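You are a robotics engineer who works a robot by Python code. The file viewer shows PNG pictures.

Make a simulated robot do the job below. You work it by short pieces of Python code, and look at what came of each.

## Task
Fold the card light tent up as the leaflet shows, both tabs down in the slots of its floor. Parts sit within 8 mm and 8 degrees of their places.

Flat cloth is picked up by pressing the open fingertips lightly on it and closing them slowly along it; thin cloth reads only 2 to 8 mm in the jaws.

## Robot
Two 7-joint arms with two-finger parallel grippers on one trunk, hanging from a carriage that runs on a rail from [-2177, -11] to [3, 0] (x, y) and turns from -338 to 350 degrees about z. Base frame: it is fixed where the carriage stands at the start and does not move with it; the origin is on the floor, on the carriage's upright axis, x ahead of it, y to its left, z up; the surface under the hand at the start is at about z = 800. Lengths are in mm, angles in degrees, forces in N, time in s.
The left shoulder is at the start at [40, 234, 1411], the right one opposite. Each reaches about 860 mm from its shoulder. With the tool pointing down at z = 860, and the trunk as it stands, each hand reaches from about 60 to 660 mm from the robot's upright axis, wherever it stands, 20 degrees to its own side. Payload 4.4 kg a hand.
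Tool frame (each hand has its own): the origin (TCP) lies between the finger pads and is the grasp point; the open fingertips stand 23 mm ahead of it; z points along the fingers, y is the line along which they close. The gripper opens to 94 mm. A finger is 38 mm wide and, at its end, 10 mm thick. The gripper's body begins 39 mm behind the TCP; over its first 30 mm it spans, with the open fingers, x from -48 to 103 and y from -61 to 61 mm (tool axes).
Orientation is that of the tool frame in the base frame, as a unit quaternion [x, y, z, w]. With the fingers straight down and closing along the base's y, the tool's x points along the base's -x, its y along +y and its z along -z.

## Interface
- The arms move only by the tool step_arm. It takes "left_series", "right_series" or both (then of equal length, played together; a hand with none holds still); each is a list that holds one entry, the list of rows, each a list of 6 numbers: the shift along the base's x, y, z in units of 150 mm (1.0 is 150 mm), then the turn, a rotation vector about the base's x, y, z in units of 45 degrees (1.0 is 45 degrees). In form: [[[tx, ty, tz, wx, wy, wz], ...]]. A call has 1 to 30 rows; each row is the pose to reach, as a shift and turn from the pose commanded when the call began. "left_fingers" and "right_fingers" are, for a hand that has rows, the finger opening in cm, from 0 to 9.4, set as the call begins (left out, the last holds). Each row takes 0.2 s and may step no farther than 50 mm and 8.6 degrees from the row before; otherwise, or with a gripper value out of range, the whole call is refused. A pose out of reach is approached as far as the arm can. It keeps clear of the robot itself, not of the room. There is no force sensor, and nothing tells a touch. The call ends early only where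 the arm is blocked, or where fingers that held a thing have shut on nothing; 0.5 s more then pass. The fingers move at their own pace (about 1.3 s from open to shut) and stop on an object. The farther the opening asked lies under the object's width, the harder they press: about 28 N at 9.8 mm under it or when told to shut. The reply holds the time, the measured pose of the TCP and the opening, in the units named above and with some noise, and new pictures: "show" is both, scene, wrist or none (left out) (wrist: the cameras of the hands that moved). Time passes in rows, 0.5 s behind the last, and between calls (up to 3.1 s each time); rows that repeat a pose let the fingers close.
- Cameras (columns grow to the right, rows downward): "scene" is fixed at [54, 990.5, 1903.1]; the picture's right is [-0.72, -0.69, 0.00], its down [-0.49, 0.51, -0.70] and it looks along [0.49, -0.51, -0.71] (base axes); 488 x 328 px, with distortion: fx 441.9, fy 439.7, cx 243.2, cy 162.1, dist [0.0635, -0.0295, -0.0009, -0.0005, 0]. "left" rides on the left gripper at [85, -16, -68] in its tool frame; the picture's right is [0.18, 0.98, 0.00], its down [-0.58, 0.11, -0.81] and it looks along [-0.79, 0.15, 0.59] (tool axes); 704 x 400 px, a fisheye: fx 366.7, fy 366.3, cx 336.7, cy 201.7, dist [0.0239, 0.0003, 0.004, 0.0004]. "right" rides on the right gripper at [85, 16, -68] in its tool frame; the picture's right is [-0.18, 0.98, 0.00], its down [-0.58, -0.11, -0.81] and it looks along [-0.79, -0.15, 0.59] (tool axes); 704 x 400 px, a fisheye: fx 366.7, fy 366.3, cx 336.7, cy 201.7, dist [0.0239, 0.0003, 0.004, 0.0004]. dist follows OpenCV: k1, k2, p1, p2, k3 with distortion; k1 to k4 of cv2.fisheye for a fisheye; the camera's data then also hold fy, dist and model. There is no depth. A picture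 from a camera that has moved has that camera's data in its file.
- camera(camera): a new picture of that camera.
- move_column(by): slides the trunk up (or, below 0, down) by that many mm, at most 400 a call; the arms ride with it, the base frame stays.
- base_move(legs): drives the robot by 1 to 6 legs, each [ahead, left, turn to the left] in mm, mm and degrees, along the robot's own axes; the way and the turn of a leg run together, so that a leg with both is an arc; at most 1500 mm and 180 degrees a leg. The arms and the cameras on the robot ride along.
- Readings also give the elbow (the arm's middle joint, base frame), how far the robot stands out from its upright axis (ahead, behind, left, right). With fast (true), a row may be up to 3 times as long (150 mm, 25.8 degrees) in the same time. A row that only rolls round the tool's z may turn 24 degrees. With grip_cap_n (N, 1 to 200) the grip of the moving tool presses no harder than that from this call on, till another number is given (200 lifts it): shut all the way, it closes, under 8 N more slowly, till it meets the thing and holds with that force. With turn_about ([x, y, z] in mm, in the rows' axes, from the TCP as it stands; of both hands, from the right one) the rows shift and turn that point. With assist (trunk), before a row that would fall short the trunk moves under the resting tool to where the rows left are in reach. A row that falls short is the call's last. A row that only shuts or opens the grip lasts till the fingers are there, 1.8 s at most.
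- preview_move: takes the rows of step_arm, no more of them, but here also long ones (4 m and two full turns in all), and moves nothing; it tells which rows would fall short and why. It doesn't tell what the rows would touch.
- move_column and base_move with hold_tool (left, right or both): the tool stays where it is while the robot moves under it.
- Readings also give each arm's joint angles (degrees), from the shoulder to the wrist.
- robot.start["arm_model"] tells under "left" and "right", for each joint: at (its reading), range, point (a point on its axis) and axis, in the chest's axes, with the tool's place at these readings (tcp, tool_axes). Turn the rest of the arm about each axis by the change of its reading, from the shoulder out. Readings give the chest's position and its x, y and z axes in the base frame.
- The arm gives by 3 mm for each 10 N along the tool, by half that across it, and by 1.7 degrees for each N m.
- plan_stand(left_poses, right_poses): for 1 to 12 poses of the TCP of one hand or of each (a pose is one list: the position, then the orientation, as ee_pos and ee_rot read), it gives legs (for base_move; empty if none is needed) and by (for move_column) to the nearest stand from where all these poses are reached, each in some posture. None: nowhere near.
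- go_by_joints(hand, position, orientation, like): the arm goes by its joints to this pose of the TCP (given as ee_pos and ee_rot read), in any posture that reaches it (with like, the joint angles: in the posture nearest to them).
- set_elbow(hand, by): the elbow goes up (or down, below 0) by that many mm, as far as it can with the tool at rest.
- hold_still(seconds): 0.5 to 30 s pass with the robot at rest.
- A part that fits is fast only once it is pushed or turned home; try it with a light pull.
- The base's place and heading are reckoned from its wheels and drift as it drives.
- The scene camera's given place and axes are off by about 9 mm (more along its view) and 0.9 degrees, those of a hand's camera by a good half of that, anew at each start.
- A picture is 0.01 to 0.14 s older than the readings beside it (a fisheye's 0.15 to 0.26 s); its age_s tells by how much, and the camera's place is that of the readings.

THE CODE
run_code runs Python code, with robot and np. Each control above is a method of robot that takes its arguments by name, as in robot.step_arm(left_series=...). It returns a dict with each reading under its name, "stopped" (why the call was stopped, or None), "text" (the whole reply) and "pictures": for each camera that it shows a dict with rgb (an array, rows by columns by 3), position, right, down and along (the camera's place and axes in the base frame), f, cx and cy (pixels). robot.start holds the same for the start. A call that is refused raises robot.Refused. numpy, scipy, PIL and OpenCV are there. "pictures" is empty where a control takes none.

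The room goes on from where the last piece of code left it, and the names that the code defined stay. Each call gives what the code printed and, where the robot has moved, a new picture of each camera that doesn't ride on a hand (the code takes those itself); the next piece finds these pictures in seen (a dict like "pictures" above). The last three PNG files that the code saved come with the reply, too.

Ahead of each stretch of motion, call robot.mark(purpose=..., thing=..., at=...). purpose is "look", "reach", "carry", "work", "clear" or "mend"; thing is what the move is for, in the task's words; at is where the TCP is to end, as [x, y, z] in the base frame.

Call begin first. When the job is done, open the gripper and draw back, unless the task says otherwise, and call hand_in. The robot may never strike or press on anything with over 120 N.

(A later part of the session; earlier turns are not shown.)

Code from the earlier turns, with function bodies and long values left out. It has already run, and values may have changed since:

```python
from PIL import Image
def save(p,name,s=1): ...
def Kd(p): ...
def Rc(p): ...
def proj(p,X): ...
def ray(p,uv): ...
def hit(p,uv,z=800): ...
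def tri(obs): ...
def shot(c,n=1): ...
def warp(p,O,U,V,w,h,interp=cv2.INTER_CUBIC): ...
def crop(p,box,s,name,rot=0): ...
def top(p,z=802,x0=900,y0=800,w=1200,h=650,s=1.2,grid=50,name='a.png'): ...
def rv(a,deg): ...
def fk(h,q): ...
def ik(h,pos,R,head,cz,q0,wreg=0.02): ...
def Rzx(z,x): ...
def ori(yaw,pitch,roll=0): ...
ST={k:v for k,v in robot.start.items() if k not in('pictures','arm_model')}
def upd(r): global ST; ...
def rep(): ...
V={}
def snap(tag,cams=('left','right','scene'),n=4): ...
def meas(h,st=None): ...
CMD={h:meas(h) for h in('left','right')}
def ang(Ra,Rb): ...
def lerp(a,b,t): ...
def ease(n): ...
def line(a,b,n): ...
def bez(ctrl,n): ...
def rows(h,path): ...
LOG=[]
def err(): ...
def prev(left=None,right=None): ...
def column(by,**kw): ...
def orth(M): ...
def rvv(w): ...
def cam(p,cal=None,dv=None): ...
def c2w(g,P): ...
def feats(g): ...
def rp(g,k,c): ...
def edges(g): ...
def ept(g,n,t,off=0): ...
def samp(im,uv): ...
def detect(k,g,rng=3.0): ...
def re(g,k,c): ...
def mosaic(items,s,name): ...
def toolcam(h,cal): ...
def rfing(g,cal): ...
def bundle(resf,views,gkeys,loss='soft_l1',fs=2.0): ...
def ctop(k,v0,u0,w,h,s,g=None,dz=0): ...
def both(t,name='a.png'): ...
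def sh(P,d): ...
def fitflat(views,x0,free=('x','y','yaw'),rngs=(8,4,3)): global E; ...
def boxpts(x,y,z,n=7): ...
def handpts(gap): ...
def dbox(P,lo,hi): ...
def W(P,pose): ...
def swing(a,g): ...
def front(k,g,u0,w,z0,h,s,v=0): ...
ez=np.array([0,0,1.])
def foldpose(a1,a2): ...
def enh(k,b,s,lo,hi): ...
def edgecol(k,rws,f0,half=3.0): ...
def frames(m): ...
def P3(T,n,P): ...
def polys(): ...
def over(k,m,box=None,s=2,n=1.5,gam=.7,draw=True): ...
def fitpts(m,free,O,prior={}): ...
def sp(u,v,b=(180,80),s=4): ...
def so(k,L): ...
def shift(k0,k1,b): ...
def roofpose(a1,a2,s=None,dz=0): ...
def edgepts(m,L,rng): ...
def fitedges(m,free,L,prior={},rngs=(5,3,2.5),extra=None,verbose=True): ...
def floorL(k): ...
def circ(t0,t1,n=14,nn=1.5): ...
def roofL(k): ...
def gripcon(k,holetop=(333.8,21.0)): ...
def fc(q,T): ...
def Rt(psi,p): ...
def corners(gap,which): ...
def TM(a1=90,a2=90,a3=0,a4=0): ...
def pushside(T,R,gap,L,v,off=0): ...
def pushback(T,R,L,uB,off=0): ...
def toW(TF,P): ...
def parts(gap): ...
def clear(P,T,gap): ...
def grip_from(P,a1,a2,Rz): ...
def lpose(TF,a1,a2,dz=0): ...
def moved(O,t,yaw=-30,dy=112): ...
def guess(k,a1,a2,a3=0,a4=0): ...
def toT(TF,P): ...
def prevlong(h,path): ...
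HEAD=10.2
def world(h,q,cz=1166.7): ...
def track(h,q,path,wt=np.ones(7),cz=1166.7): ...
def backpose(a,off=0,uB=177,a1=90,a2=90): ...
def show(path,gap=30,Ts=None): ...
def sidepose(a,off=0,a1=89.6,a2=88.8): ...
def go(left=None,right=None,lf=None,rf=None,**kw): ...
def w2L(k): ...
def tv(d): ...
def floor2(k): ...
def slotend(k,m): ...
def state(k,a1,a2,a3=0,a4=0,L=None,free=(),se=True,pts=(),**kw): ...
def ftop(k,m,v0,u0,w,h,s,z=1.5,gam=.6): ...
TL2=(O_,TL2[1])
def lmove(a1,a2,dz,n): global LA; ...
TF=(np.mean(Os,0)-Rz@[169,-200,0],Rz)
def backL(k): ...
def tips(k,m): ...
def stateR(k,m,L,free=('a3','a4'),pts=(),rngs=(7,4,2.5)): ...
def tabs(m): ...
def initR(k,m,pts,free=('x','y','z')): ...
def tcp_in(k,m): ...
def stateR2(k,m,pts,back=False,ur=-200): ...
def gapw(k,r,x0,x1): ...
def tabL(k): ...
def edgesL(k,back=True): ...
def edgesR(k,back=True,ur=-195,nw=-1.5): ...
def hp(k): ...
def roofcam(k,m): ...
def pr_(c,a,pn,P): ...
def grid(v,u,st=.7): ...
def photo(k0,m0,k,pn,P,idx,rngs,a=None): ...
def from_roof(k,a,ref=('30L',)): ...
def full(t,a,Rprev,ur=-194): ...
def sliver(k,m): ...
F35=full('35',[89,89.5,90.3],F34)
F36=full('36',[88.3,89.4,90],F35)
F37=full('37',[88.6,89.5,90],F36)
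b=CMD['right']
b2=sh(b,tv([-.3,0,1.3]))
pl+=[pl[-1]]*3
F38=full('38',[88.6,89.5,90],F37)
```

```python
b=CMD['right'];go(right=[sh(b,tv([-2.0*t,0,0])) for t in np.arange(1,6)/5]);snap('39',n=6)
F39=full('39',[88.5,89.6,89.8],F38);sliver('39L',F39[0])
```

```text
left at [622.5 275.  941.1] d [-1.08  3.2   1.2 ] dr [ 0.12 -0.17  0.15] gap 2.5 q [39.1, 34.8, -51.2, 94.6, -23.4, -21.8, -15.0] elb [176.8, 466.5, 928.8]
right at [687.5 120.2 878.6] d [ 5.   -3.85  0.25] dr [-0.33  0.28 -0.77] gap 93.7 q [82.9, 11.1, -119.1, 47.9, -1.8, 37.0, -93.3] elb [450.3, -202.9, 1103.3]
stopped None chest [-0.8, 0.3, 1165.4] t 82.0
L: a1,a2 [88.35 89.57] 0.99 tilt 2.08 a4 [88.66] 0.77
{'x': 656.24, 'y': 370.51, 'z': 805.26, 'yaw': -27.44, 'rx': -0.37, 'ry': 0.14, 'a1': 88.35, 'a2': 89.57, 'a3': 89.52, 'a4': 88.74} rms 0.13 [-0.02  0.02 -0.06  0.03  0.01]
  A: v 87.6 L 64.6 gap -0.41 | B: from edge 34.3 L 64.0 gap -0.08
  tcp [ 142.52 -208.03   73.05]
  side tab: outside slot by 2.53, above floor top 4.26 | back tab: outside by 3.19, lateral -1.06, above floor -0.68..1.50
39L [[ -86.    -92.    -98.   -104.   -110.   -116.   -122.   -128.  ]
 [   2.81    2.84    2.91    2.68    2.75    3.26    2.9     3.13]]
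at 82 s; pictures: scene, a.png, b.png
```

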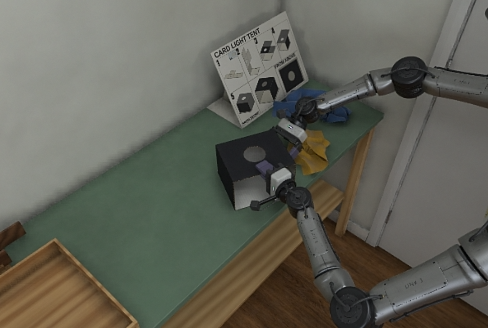

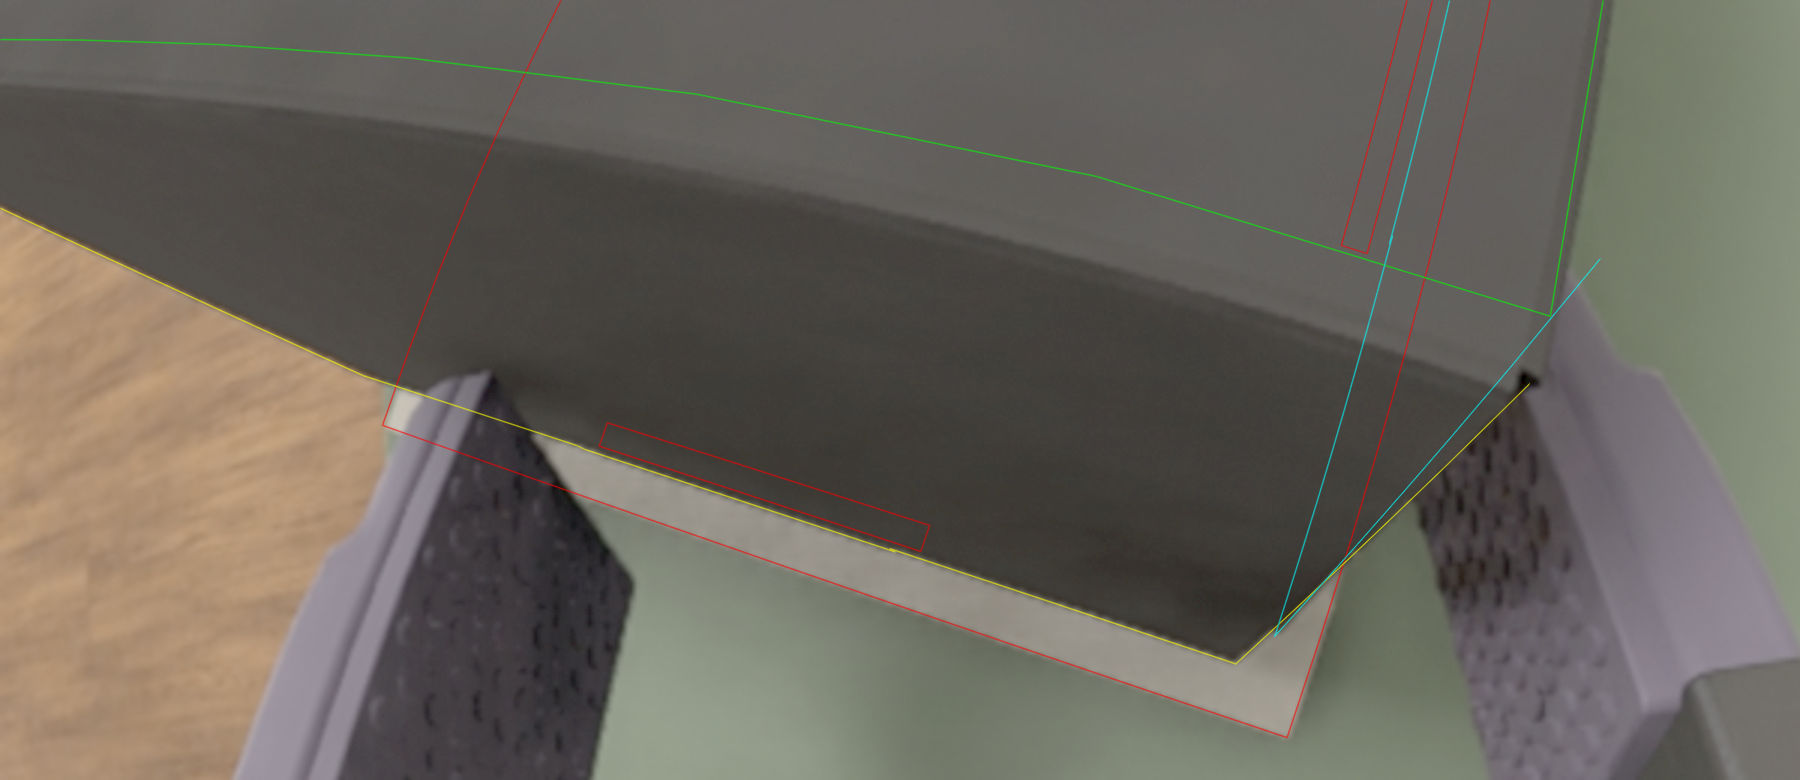

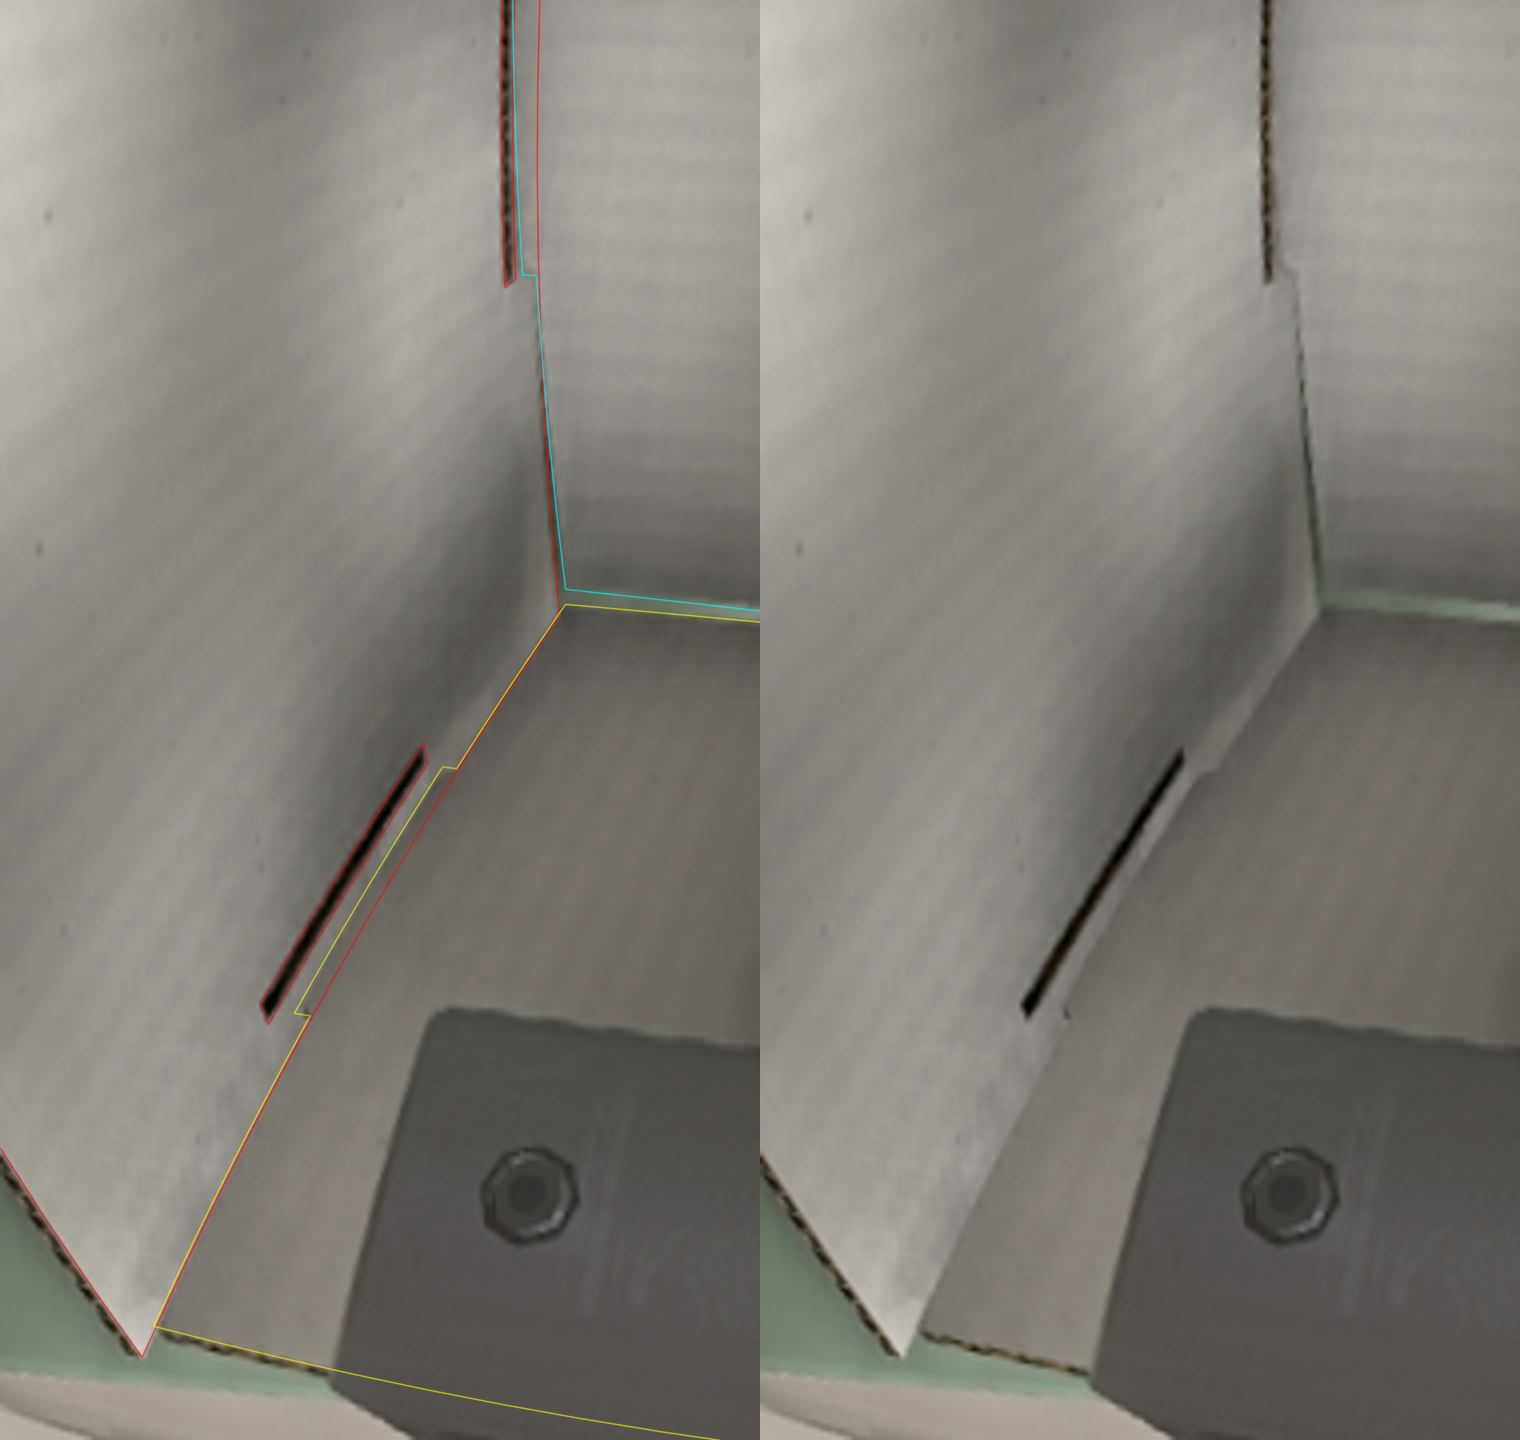

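```python
def fkw(h,st):
    C=np.array(st['chest axes']).T;p,R,_=fk(h,st[h+'_joint angles']);return C@p+st['chest position']
def fkw0(h,st):
    p,R,_=fk(h,st[h+'_joint angles']);return rv(ez,HEAD)@p+[0,0,1166]
for i,(c,st) in enumerate(LOG[-14:]):
    t=str(26+i);o=[]
    for h in('right','left'):
        f=lambda p:TF[1].T@(np.array(p)-TF[0]);k=t+h[0].upper();cam(V[k])
        o+=[h[0],f(c[h][0]),f(st[h+'_ee_pos'])-f(c[h][0]),f(fkw0(h,st))-f(c[h][0])]
    print(t,*o)
print(ST['text'])
Image.fromarray(np.hstack([enh(k,(205,120,305,215),8,0,170) for k in('34S','39S')])).save('a.png')
for k in('33L','34L','35L','36L','37L','38L','39L'): print(k,shift('36L',k,(570,365,650,398)),shift('36L',k,(355,10,380,90)))
```

```text
26 r [ 152.36 -214.55   76.27] [0.7  0.99 0.75] [ 2.04 -0.03  1.11] l [  15.09 -105.77  133.37] [-0.16  1.33  1.16] [-0.38  0.41  1.42]
27 r [ 145.36 -209.55   68.27] [ 3.52 -1.09  0.05] [ 2.71 -1.38 -0.03] l [  15.09 -105.77  133.37] [-0.26  1.51  1.16] [-0.43  1.    2.09]
28 r [ 145.36 -203.85   77.07] [ 1.37 -1.26 -1.45] [ 1.42 -2.53 -1.55] l [ 15.14 -99.53 139.7 ] [-1.16  1.12 -1.48] [-1.41  0.77 -0.5 ]
29 r [ 141.76 -201.75   82.07] [ 2.   -1.29 -1.55] [ 1.75 -2.   -1.44] l [ 15.16 -97.36 140.77] [-0.21  0.79 -0.05] [-0.72  0.23  0.49]
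30 r [ 137.86 -204.05   81.57] [ 1.54 -1.66 -1.95] [ 2.23 -1.27 -1.45] l [ 15.15 -98.22 140.19] [-0.21  2.32 -0.16] [-0.01  0.32  0.36]
31 r [ 137.16 -204.35   78.77] [ 1.07 -0.39 -1.25] [ 1.17 -1.31 -0.18] l [ 15.14 -99.36 138.5 ] [-1.07  0.99  0.82] [-1.02  0.61  0.79]
32 r [ 139.36 -204.35   78.27] [-1.45 -0.21 -1.05] [-0.21 -0.06 -0.71] l [ 15.14 -99.36 138.5 ] [-0.8   0.9   0.62] [-0.85  0.25  0.43]
33 r [ 141.36 -204.35   77.77] [ 0.3   1.03 -0.15] [ 1.   -0.09  0.46] l [ 15.14 -99.36 138.5 ] [ 0.76  1.14 -0.58] [-0.28  0.68  0.32]
34 r [ 142.21 -204.35   77.47] [ 0.03  1.44 -0.95] [ 0.18 -0.2   0.38] l [ 15.14 -99.36 138.5 ] [ 0.76  1.14 -0.58] [-0.28  0.68  0.32]
35 r [ 143.01 -204.35   74.97] [ 2.14  0.79 -0.85] [ 0.57 -0.01 -0.1 ] l [  15.13 -100.69  137.19] [0.91 1.98 0.63] [0.04 1.13 1.44]
36 r [ 143.01 -204.85   77.77] [0.71 1.46 1.15] [ 1.26 -0.65 -0.13] l [ 15.14 -99.69 138.89] [ 0.45  1.2  -0.67] [-0.51  0.85  0.66]
37 r [ 138.51 -204.85   75.47] [ 3.17 -0.93  1.45] [ 3.78 -0.48  1.4 ] l [  15.13 -100.32  137.81] [-0.75  1.78  1.71] [-1.    0.72  1.09]
38 r [ 136.81 -204.85   76.77] [ 4.69 -1.25  0.15] [ 4.42 -1.5   0.87] l [  15.14 -100.07  138.32] [-2.23  2.23  1.2 ] [-1.85  1.33  0.53]
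39 r [ 134.81 -204.85   76.77] [ 6.2  -1.16  0.25] [ 5.37 -1.2   0.55] l [  15.14 -100.07  138.32] [-2.41  2.36  1.2 ] [-2.34  1.49  0.86]
clock: 82.0
left_ee_pos: [622.5, 275.0, 941.1]
left_ee_rot: [0.545, 0.454, 0.432, 0.556]
left_finger_gap: 2.5
left_joint angles: [39.1, 34.8, -51.2, 94.6, -23.4, -21.8, -15.0]
left_elbow: [176.8, 466.5, 928.8]
right_ee_pos: [687.5, 120.2, 878.6]
right_ee_rot: [0.634, 0.602, 0.35, -0.336]
right_finger_gap: 93.7
right_joint angles: [82.9, 11.1, -119.1, 47.9, -1.8, 37.0, -93.3]
right_elbow: [450.3, -202.9, 1103.3]
right joints allow a turn about the tool's z of: [280.0, -90.0]
trunk travel left (down, up): [-303.0, 467.0]
robot x, y, heading: [2.2, -1.2, 10.1]
stands out: [760.0, 94.0, 512.0, 363.0]
chest position: [-0.8, 0.3, 1165.4]
chest axes: [[0.9841, 0.1777, 0.0003], [-0.1777, 0.9841, -0.0001], [-0.0003, 0.0001, 1.0]]
33L [ 0.21 -0.03] [0.09 0.03]
34L [ 0.36 -0.16] [0.14 0.04]
35L [1.06 0.  ] [-0.1  -0.01]
36L [ 0. -0.] [-0. -0.]
37L [ 1.06 -1.85] [-0.08 -0.02]
38L [ 0.29 -2.54] [-0.16 -0.02]
39L [ 0.23 -2.61] [-0.16 -0.03]
at 82 s; pictures: a.png
```

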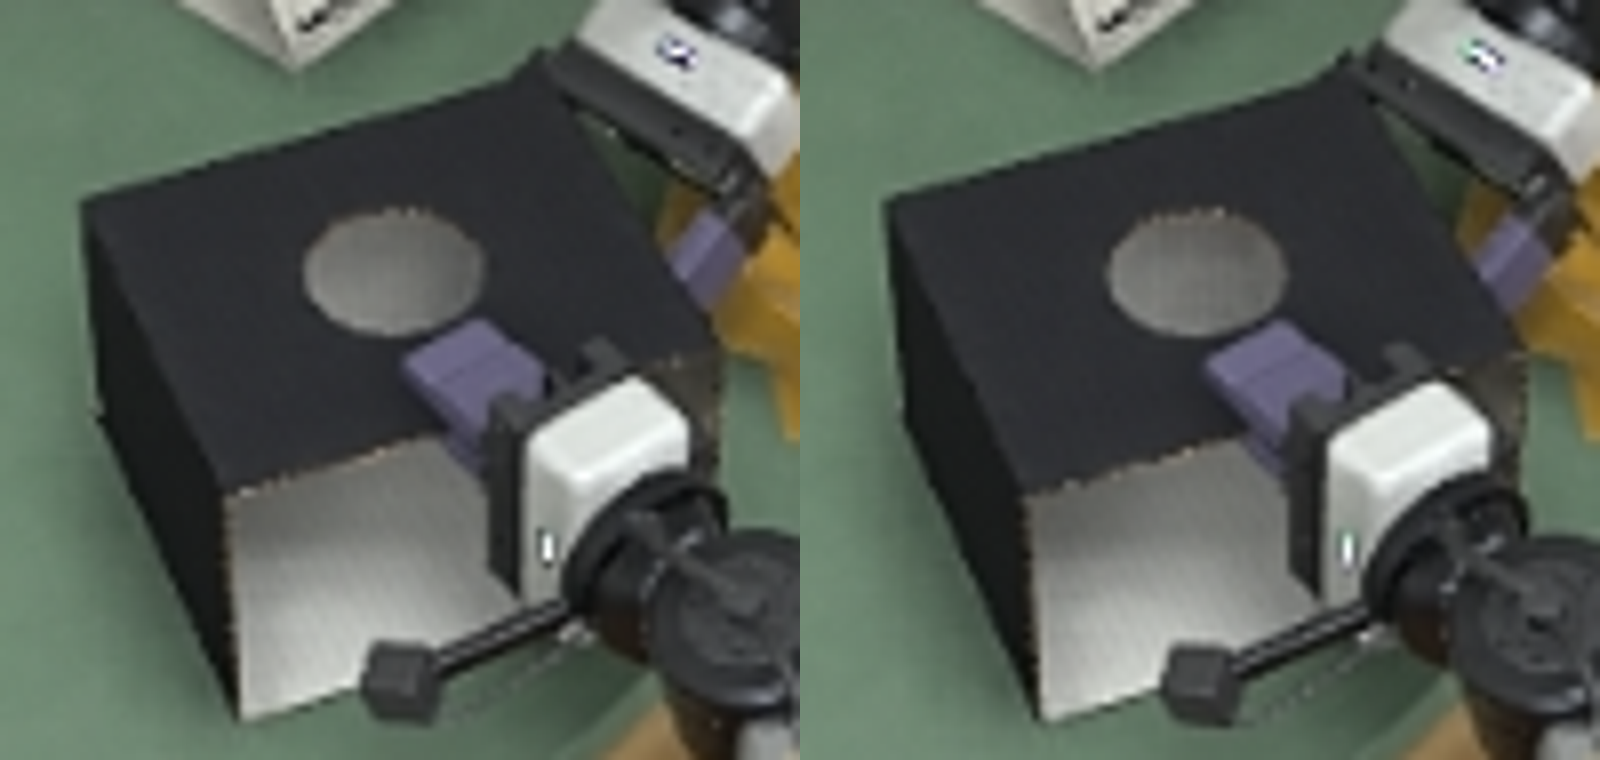

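```python
b=CMD['right'];go(right=[sh(b,tv([.2*t,0,.6*t])) for t in np.arange(1,4)/3]);snap('40',n=6)
F40=full('40',[88.5,89.6,89.8],F39);sliver('40L',F40[0])
```

```text
left at [622.2 275.1 941.1] d [-1.38  3.3   1.2 ] dr [ 0.14 -0.06  0.16] gap 2.5 q [39.1, 34.7, -51.2, 94.6, -23.4, -21.8, -15.0] elb [176.8, 466.5, 928.8]
right at [686.3 122.  878.9] d [ 3.62 -1.96 -0.05] dr [-0.44  0.31 -0.66] gap 93.7 q [82.9, 11.1, -119.1, 48.0, -1.9, 37.0, -93.3] elb [446.3, -201.2, 1105.7]
stopped None chest [-1.1, 0.4, 1165.4] t 82.7
L: a1,a2 [88.34 89.58] 0.99 tilt 2.08 a4 [89.23] 0.8
{'x': 655.02, 'y': 370.52, 'z': 804.95, 'yaw': -27.3, 'rx': -0.39, 'ry': 0.09, 'a1': 88.34, 'a2': 89.58, 'a3': 89.56, 'a4': 89.36} rms 0.14 [-0.03  0.07 -0.07  0.04 -0.09]
  A: v 86.9 L 64.8 gap -0.38 | B: from edge 34.3 L 64.2 gap -0.08
  tcp [ 141.82 -208.     72.86]
  side tab: outside slot by 2.40, above floor top 4.25 | back tab: outside by 1.82, lateral -1.03, above floor -0.71..1.47
40L [[ -86.    -92.    -98.   -104.   -110.   -116.   -122.   -128.  ]
 [   2.36    2.55    2.7     2.57    2.58    2.84    2.12    2.95]]
at 83 s; pictures: scene, a.png, b.png
```

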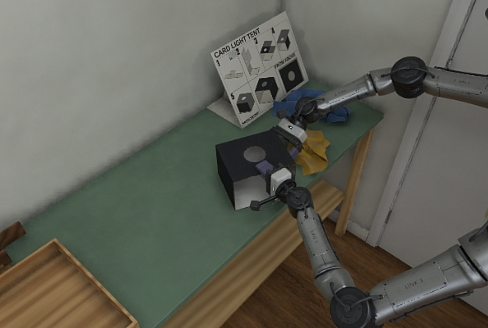

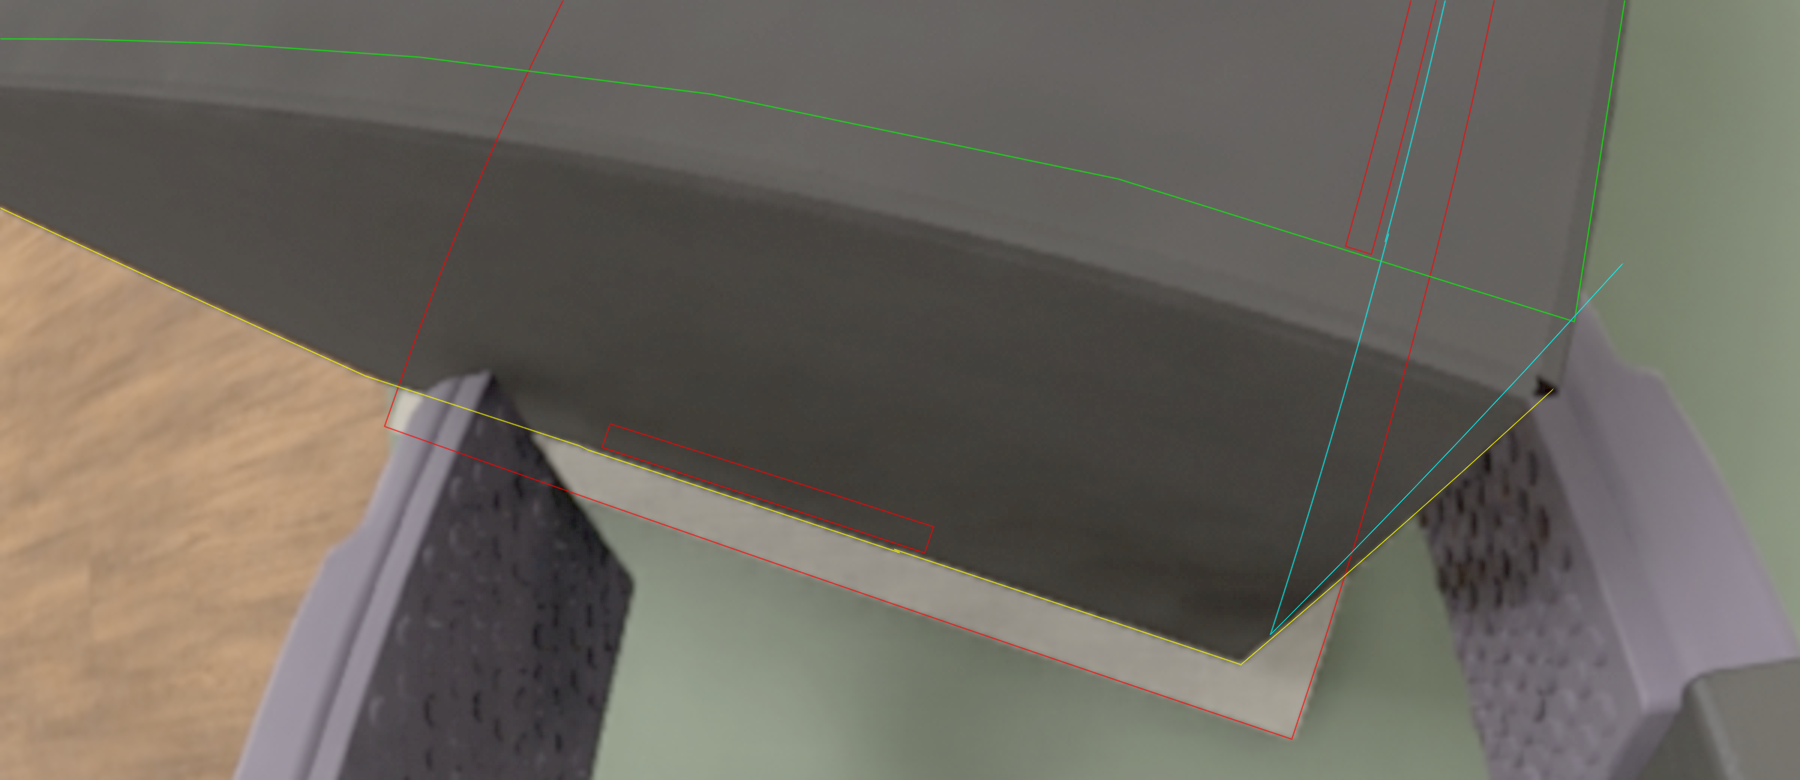

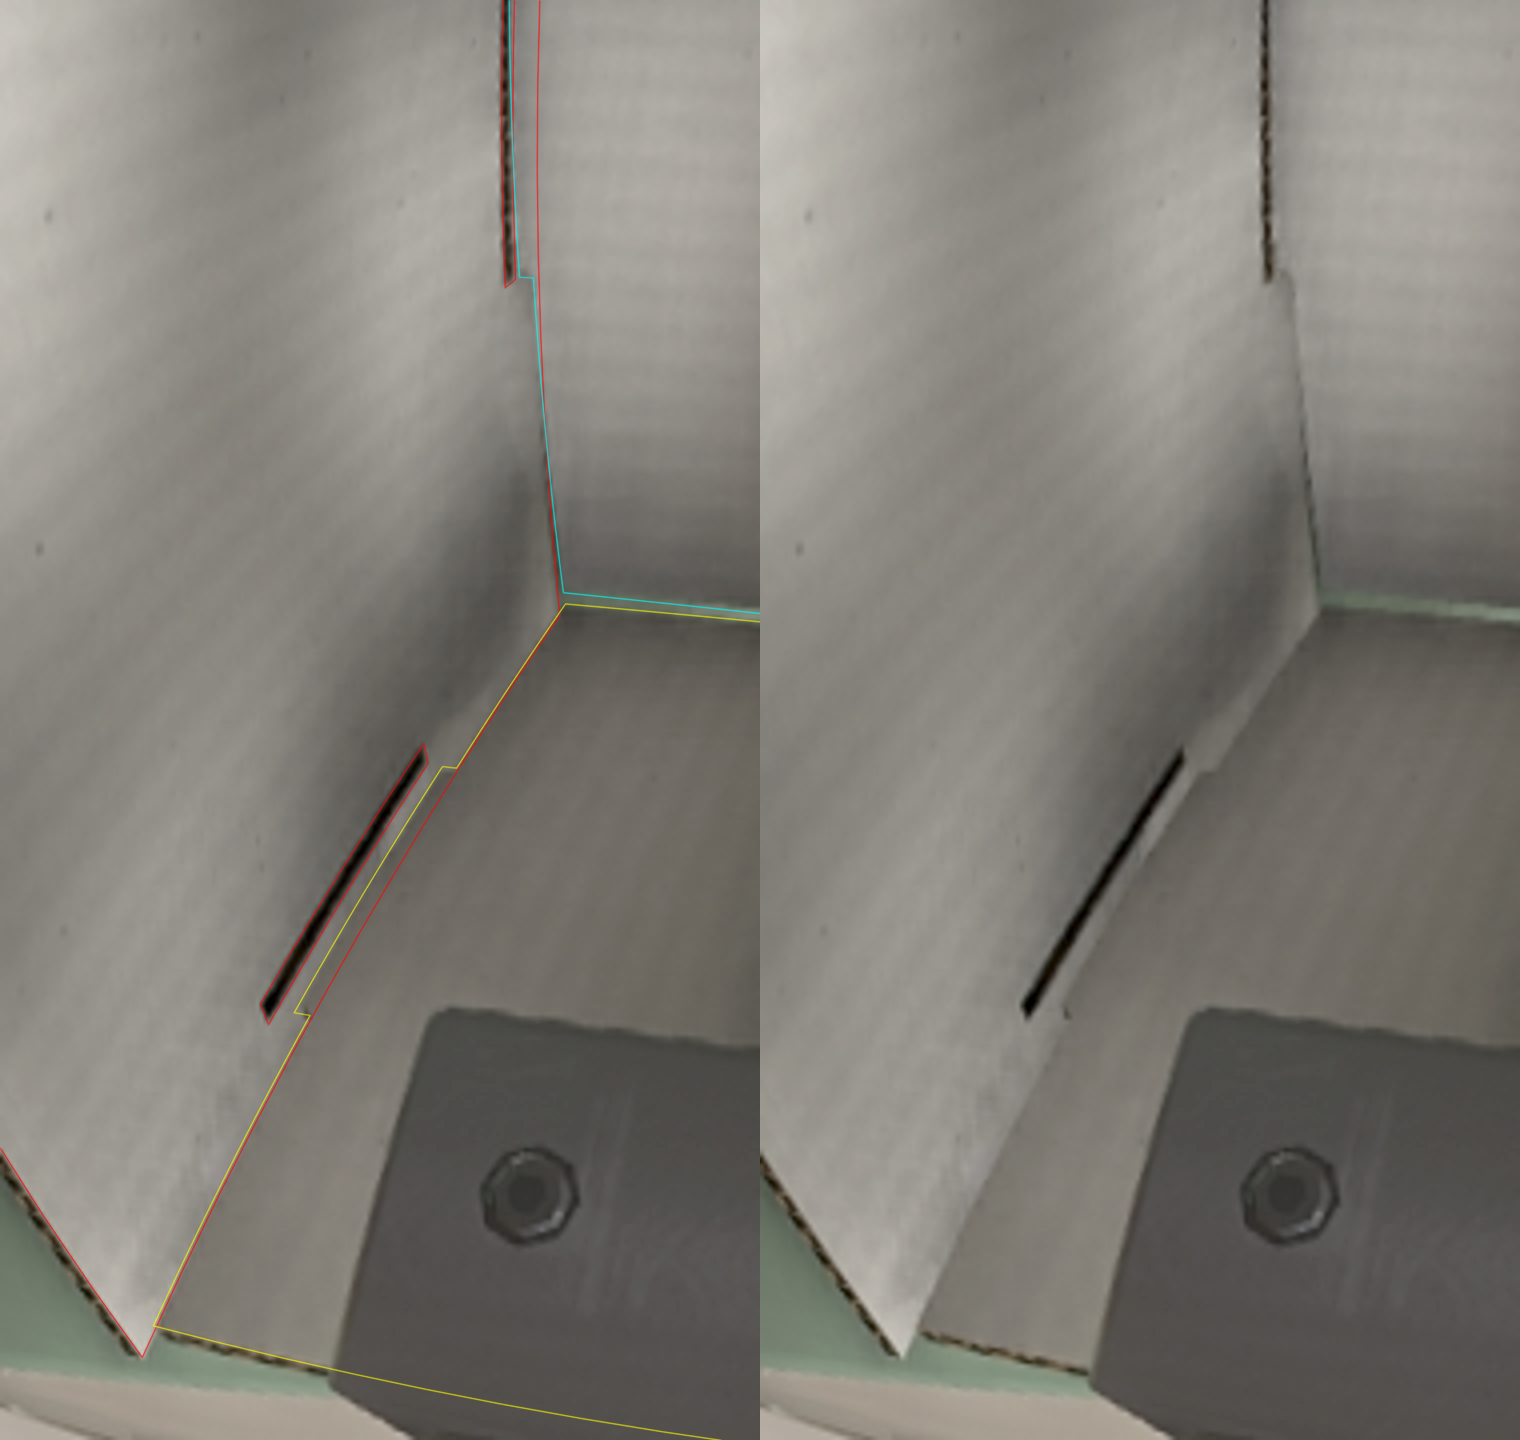

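```python
both('40','a.png')
crop(V['40S'],(120,40,400,260),4,'b.png')
```

```text
at 83 s; pictures: a.png, b.png
```

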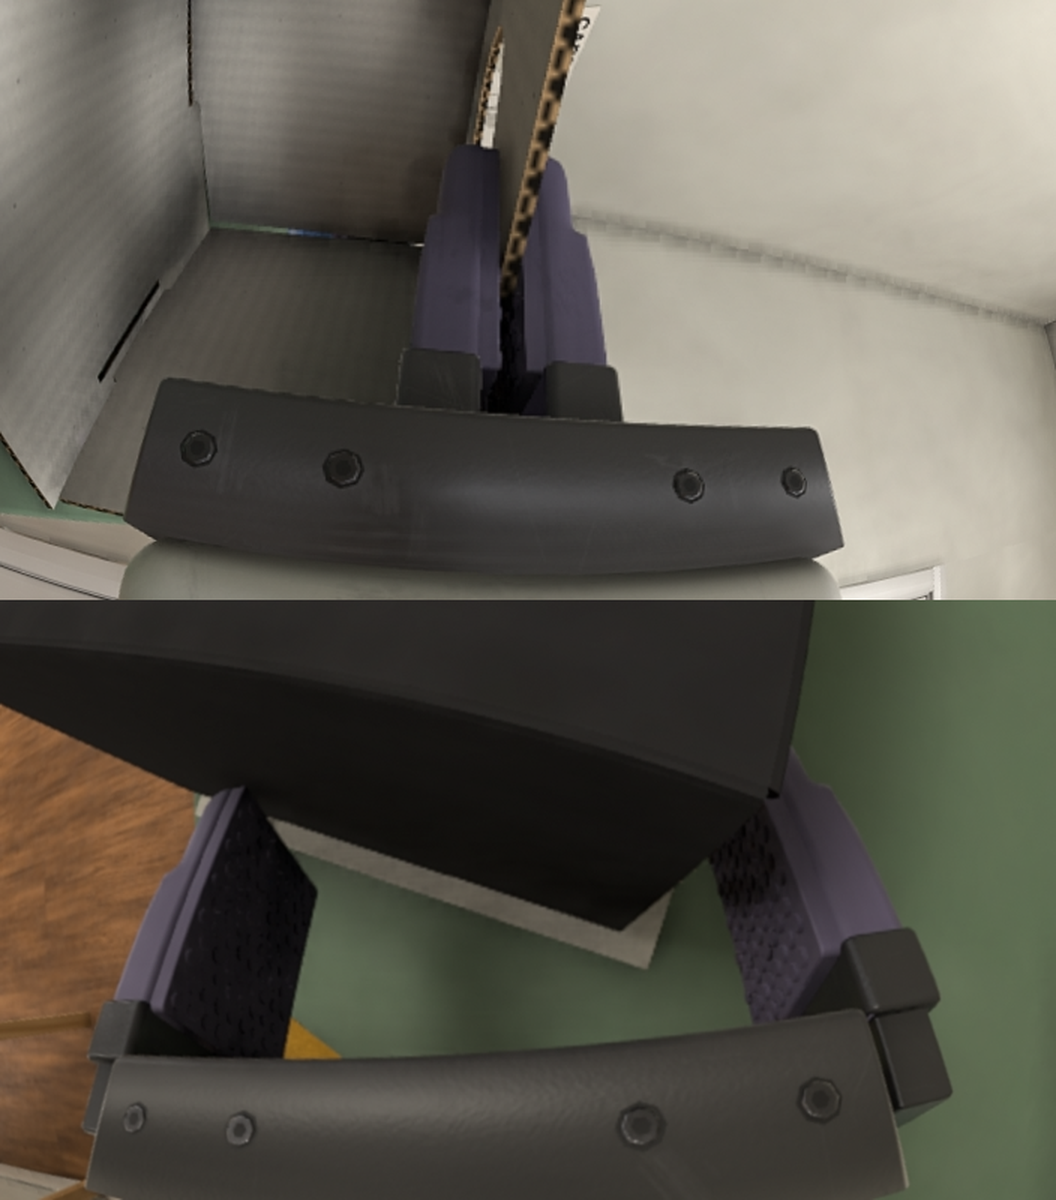

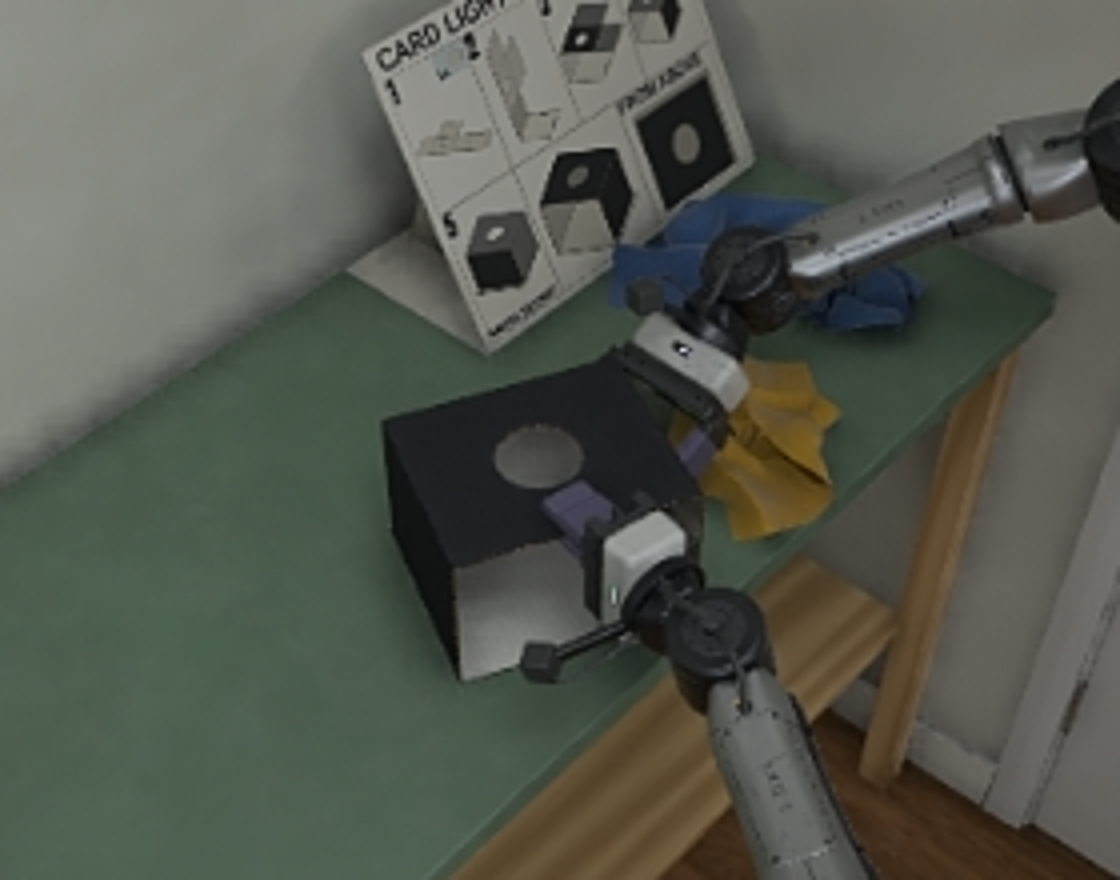

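```python
P=sh(CMD['right'],tv([0.0,0,0.6]))
robot.mark(purpose='work',thing='back tab into its slot',at=[float(v) for v in P[0]])
go(right=[P])
snap('41');F41=full('41',[88.34,89.58,89.56],F40);sliver('41L',F41[0])
```

```text
left at [622.2 275.1 941.1] d [-1.38  3.3   1.2 ] dr [ 0.14 -0.06  0.16] gap 2.5 q [39.1, 34.7, -51.2, 94.6, -23.5, -21.8, -15.0] elb [176.8, 466.5, 928.8]
right at [686.3 122.  878.9] d [ 3.62 -1.96 -0.65] dr [-0.4   0.35 -0.73] gap 93.7 q [82.9, 11.1, -119.1, 48.0, -1.9, 37.0, -93.3] elb [446.3, -201.2, 1105.7]
stopped None chest [-1.0, 0.4, 1165.4] t 83.0
L: a1,a2 [88.33 89.59] 0.99 tilt 2.08 a4 [89.23] 0.81
{'x': 655.09, 'y': 370.5, 'z': 804.55, 'yaw': -27.31, 'rx': -0.4, 'ry': 0.06, 'a1': 88.33, 'a2': 89.59, 'a3': 89.58, 'a4': 89.34} rms 0.14 [-0.03  0.06 -0.08  0.07 -0.09]
  A: v 86.9 L 64.4 gap -0.36 | B: from edge 34.2 L 63.9 gap -0.08
  tcp [ 141.82 -208.     73.16]
  side tab: outside slot by 2.34, above floor top 4.25 | back tab: outside by 1.82, lateral -1.01, above floor -0.70..1.47
41L [[ -86.    -92.    -98.   -104.   -110.   -116.   -122.   -128.  ]
 [   2.37    2.47    2.65    2.65    2.57    2.88    2.04    2.96]]
at 83 s; pictures: scene, a.png, b.png
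```

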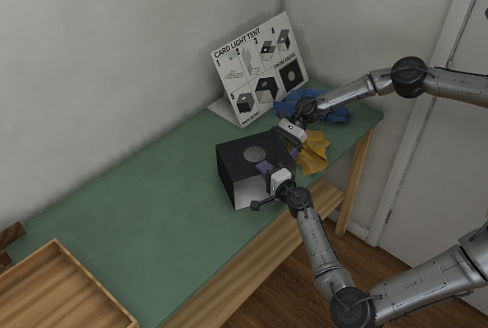

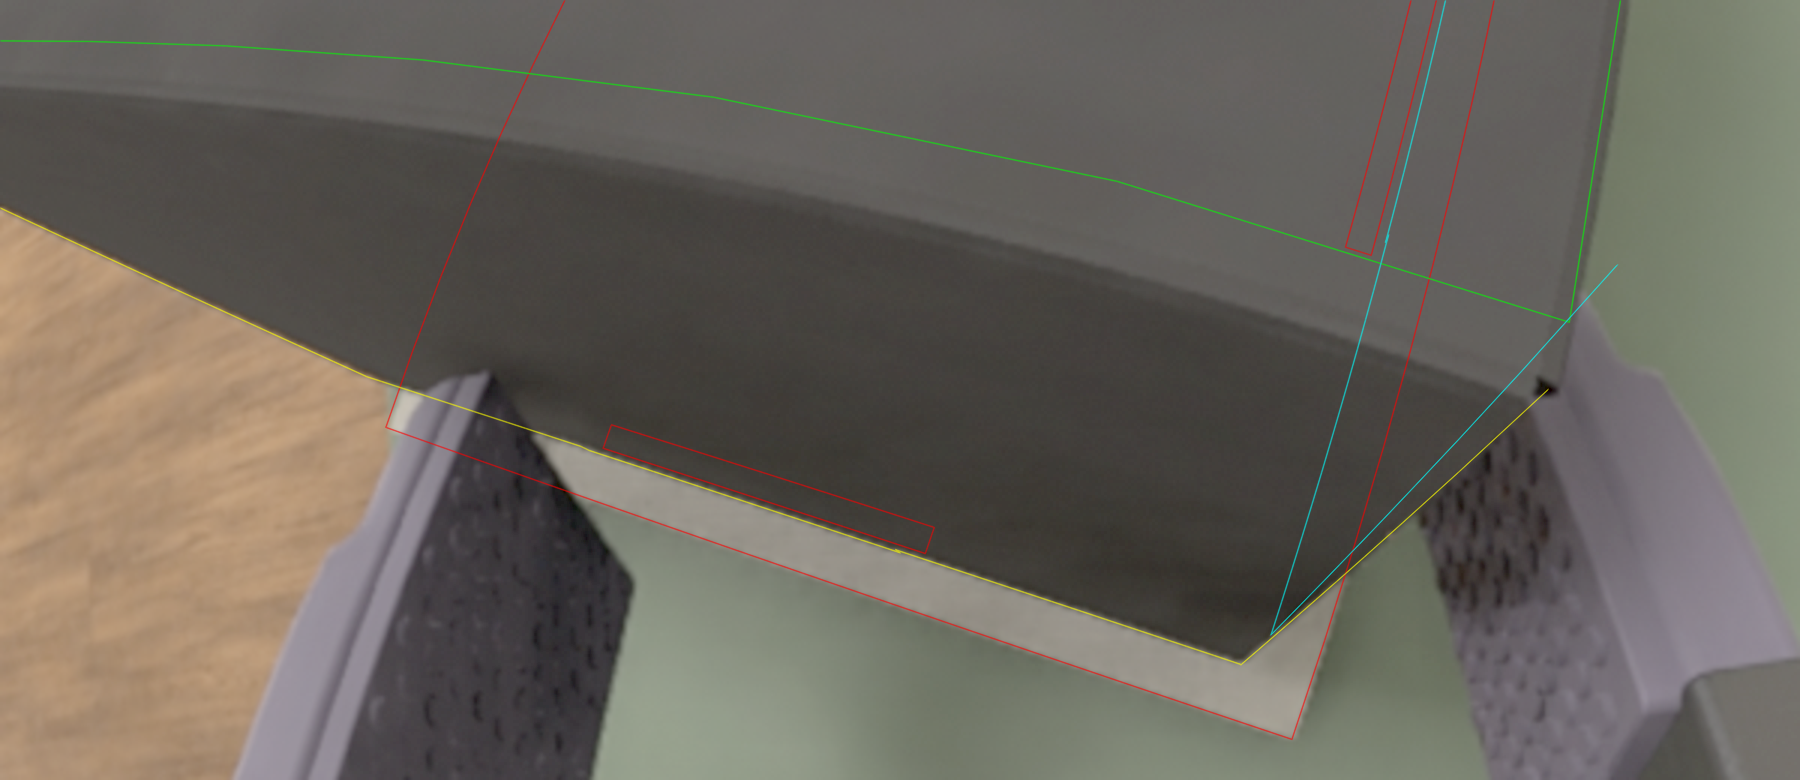

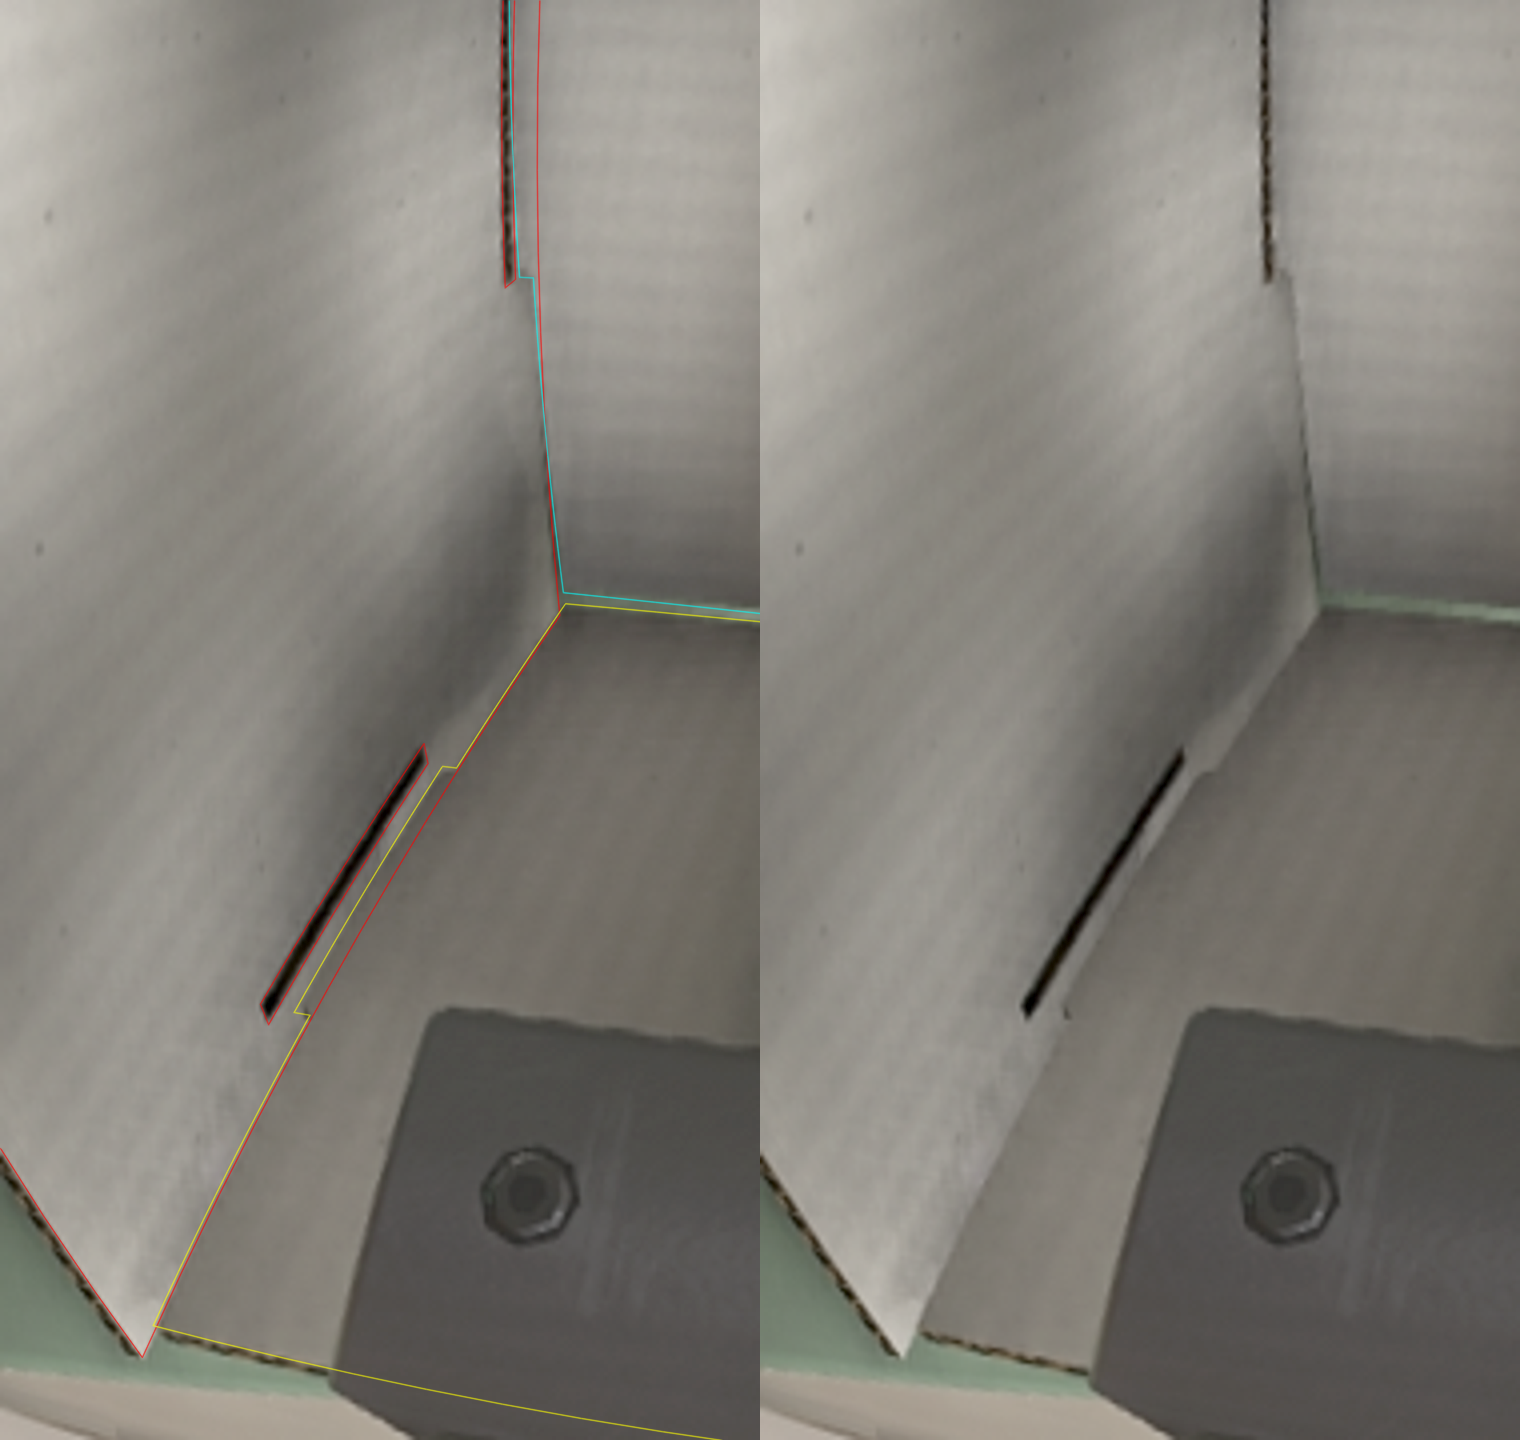

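```python
P=sh(CMD['right'],tv([-0.5,0,0.6]))
go(right=[P])
snap('42');F42=full('42',[88.34,89.58,89.56],F41);sliver('42L',F42[0])
```

```text
left at [622.3 275.2 941.1] d [-1.28  3.4   1.2 ] dr [ 0.13 -0.17  0.28] gap 2.5 q [39.1, 34.7, -51.2, 94.6, -23.5, -21.8, -15.0] elb [176.8, 466.5, 928.8]
right at [685.3 122.  879. ] d [ 3.06 -2.19 -1.15] dr [-0.4   0.42 -0.51] gap 93.7 q [83.0, 11.1, -119.2, 48.2, -1.9, 37.0, -93.2] elb [452.1, -203.8, 1106.3]
stopped None chest [-1.1, 0.5, 1165.4] t 83.4
L: a1,a2 [88.33 89.59] 0.99 tilt 2.08 a4 [89.25] 0.81
{'x': 653.43, 'y': 371.09, 'z': 804.71, 'yaw': -27.19, 'rx': -0.42, 'ry': 0.05, 'a1': 88.33, 'a2': 89.59, 'a3': 89.58, 'a4': 89.29} rms 0.13 [-0.02  0.04 -0.04  0.06 -0.07]
  A: v 87.0 L 64.1 gap -0.38 | B: from edge 34.3 L 63.7 gap -0.08
  tcp [ 141.88 -207.94   73.43]
  side tab: outside slot by 2.34, above floor top 4.26 | back tab: outside by 1.78, lateral -1.00, above floor -0.70..1.48
42L [[ -86.    -92.    -98.   -104.   -110.   -116.   -122.   -128.  ]
 [   2.36    2.49    2.65    2.63    2.56    2.86    2.07    2.98]]
at 83 s; pictures: scene, a.png, b.png
```

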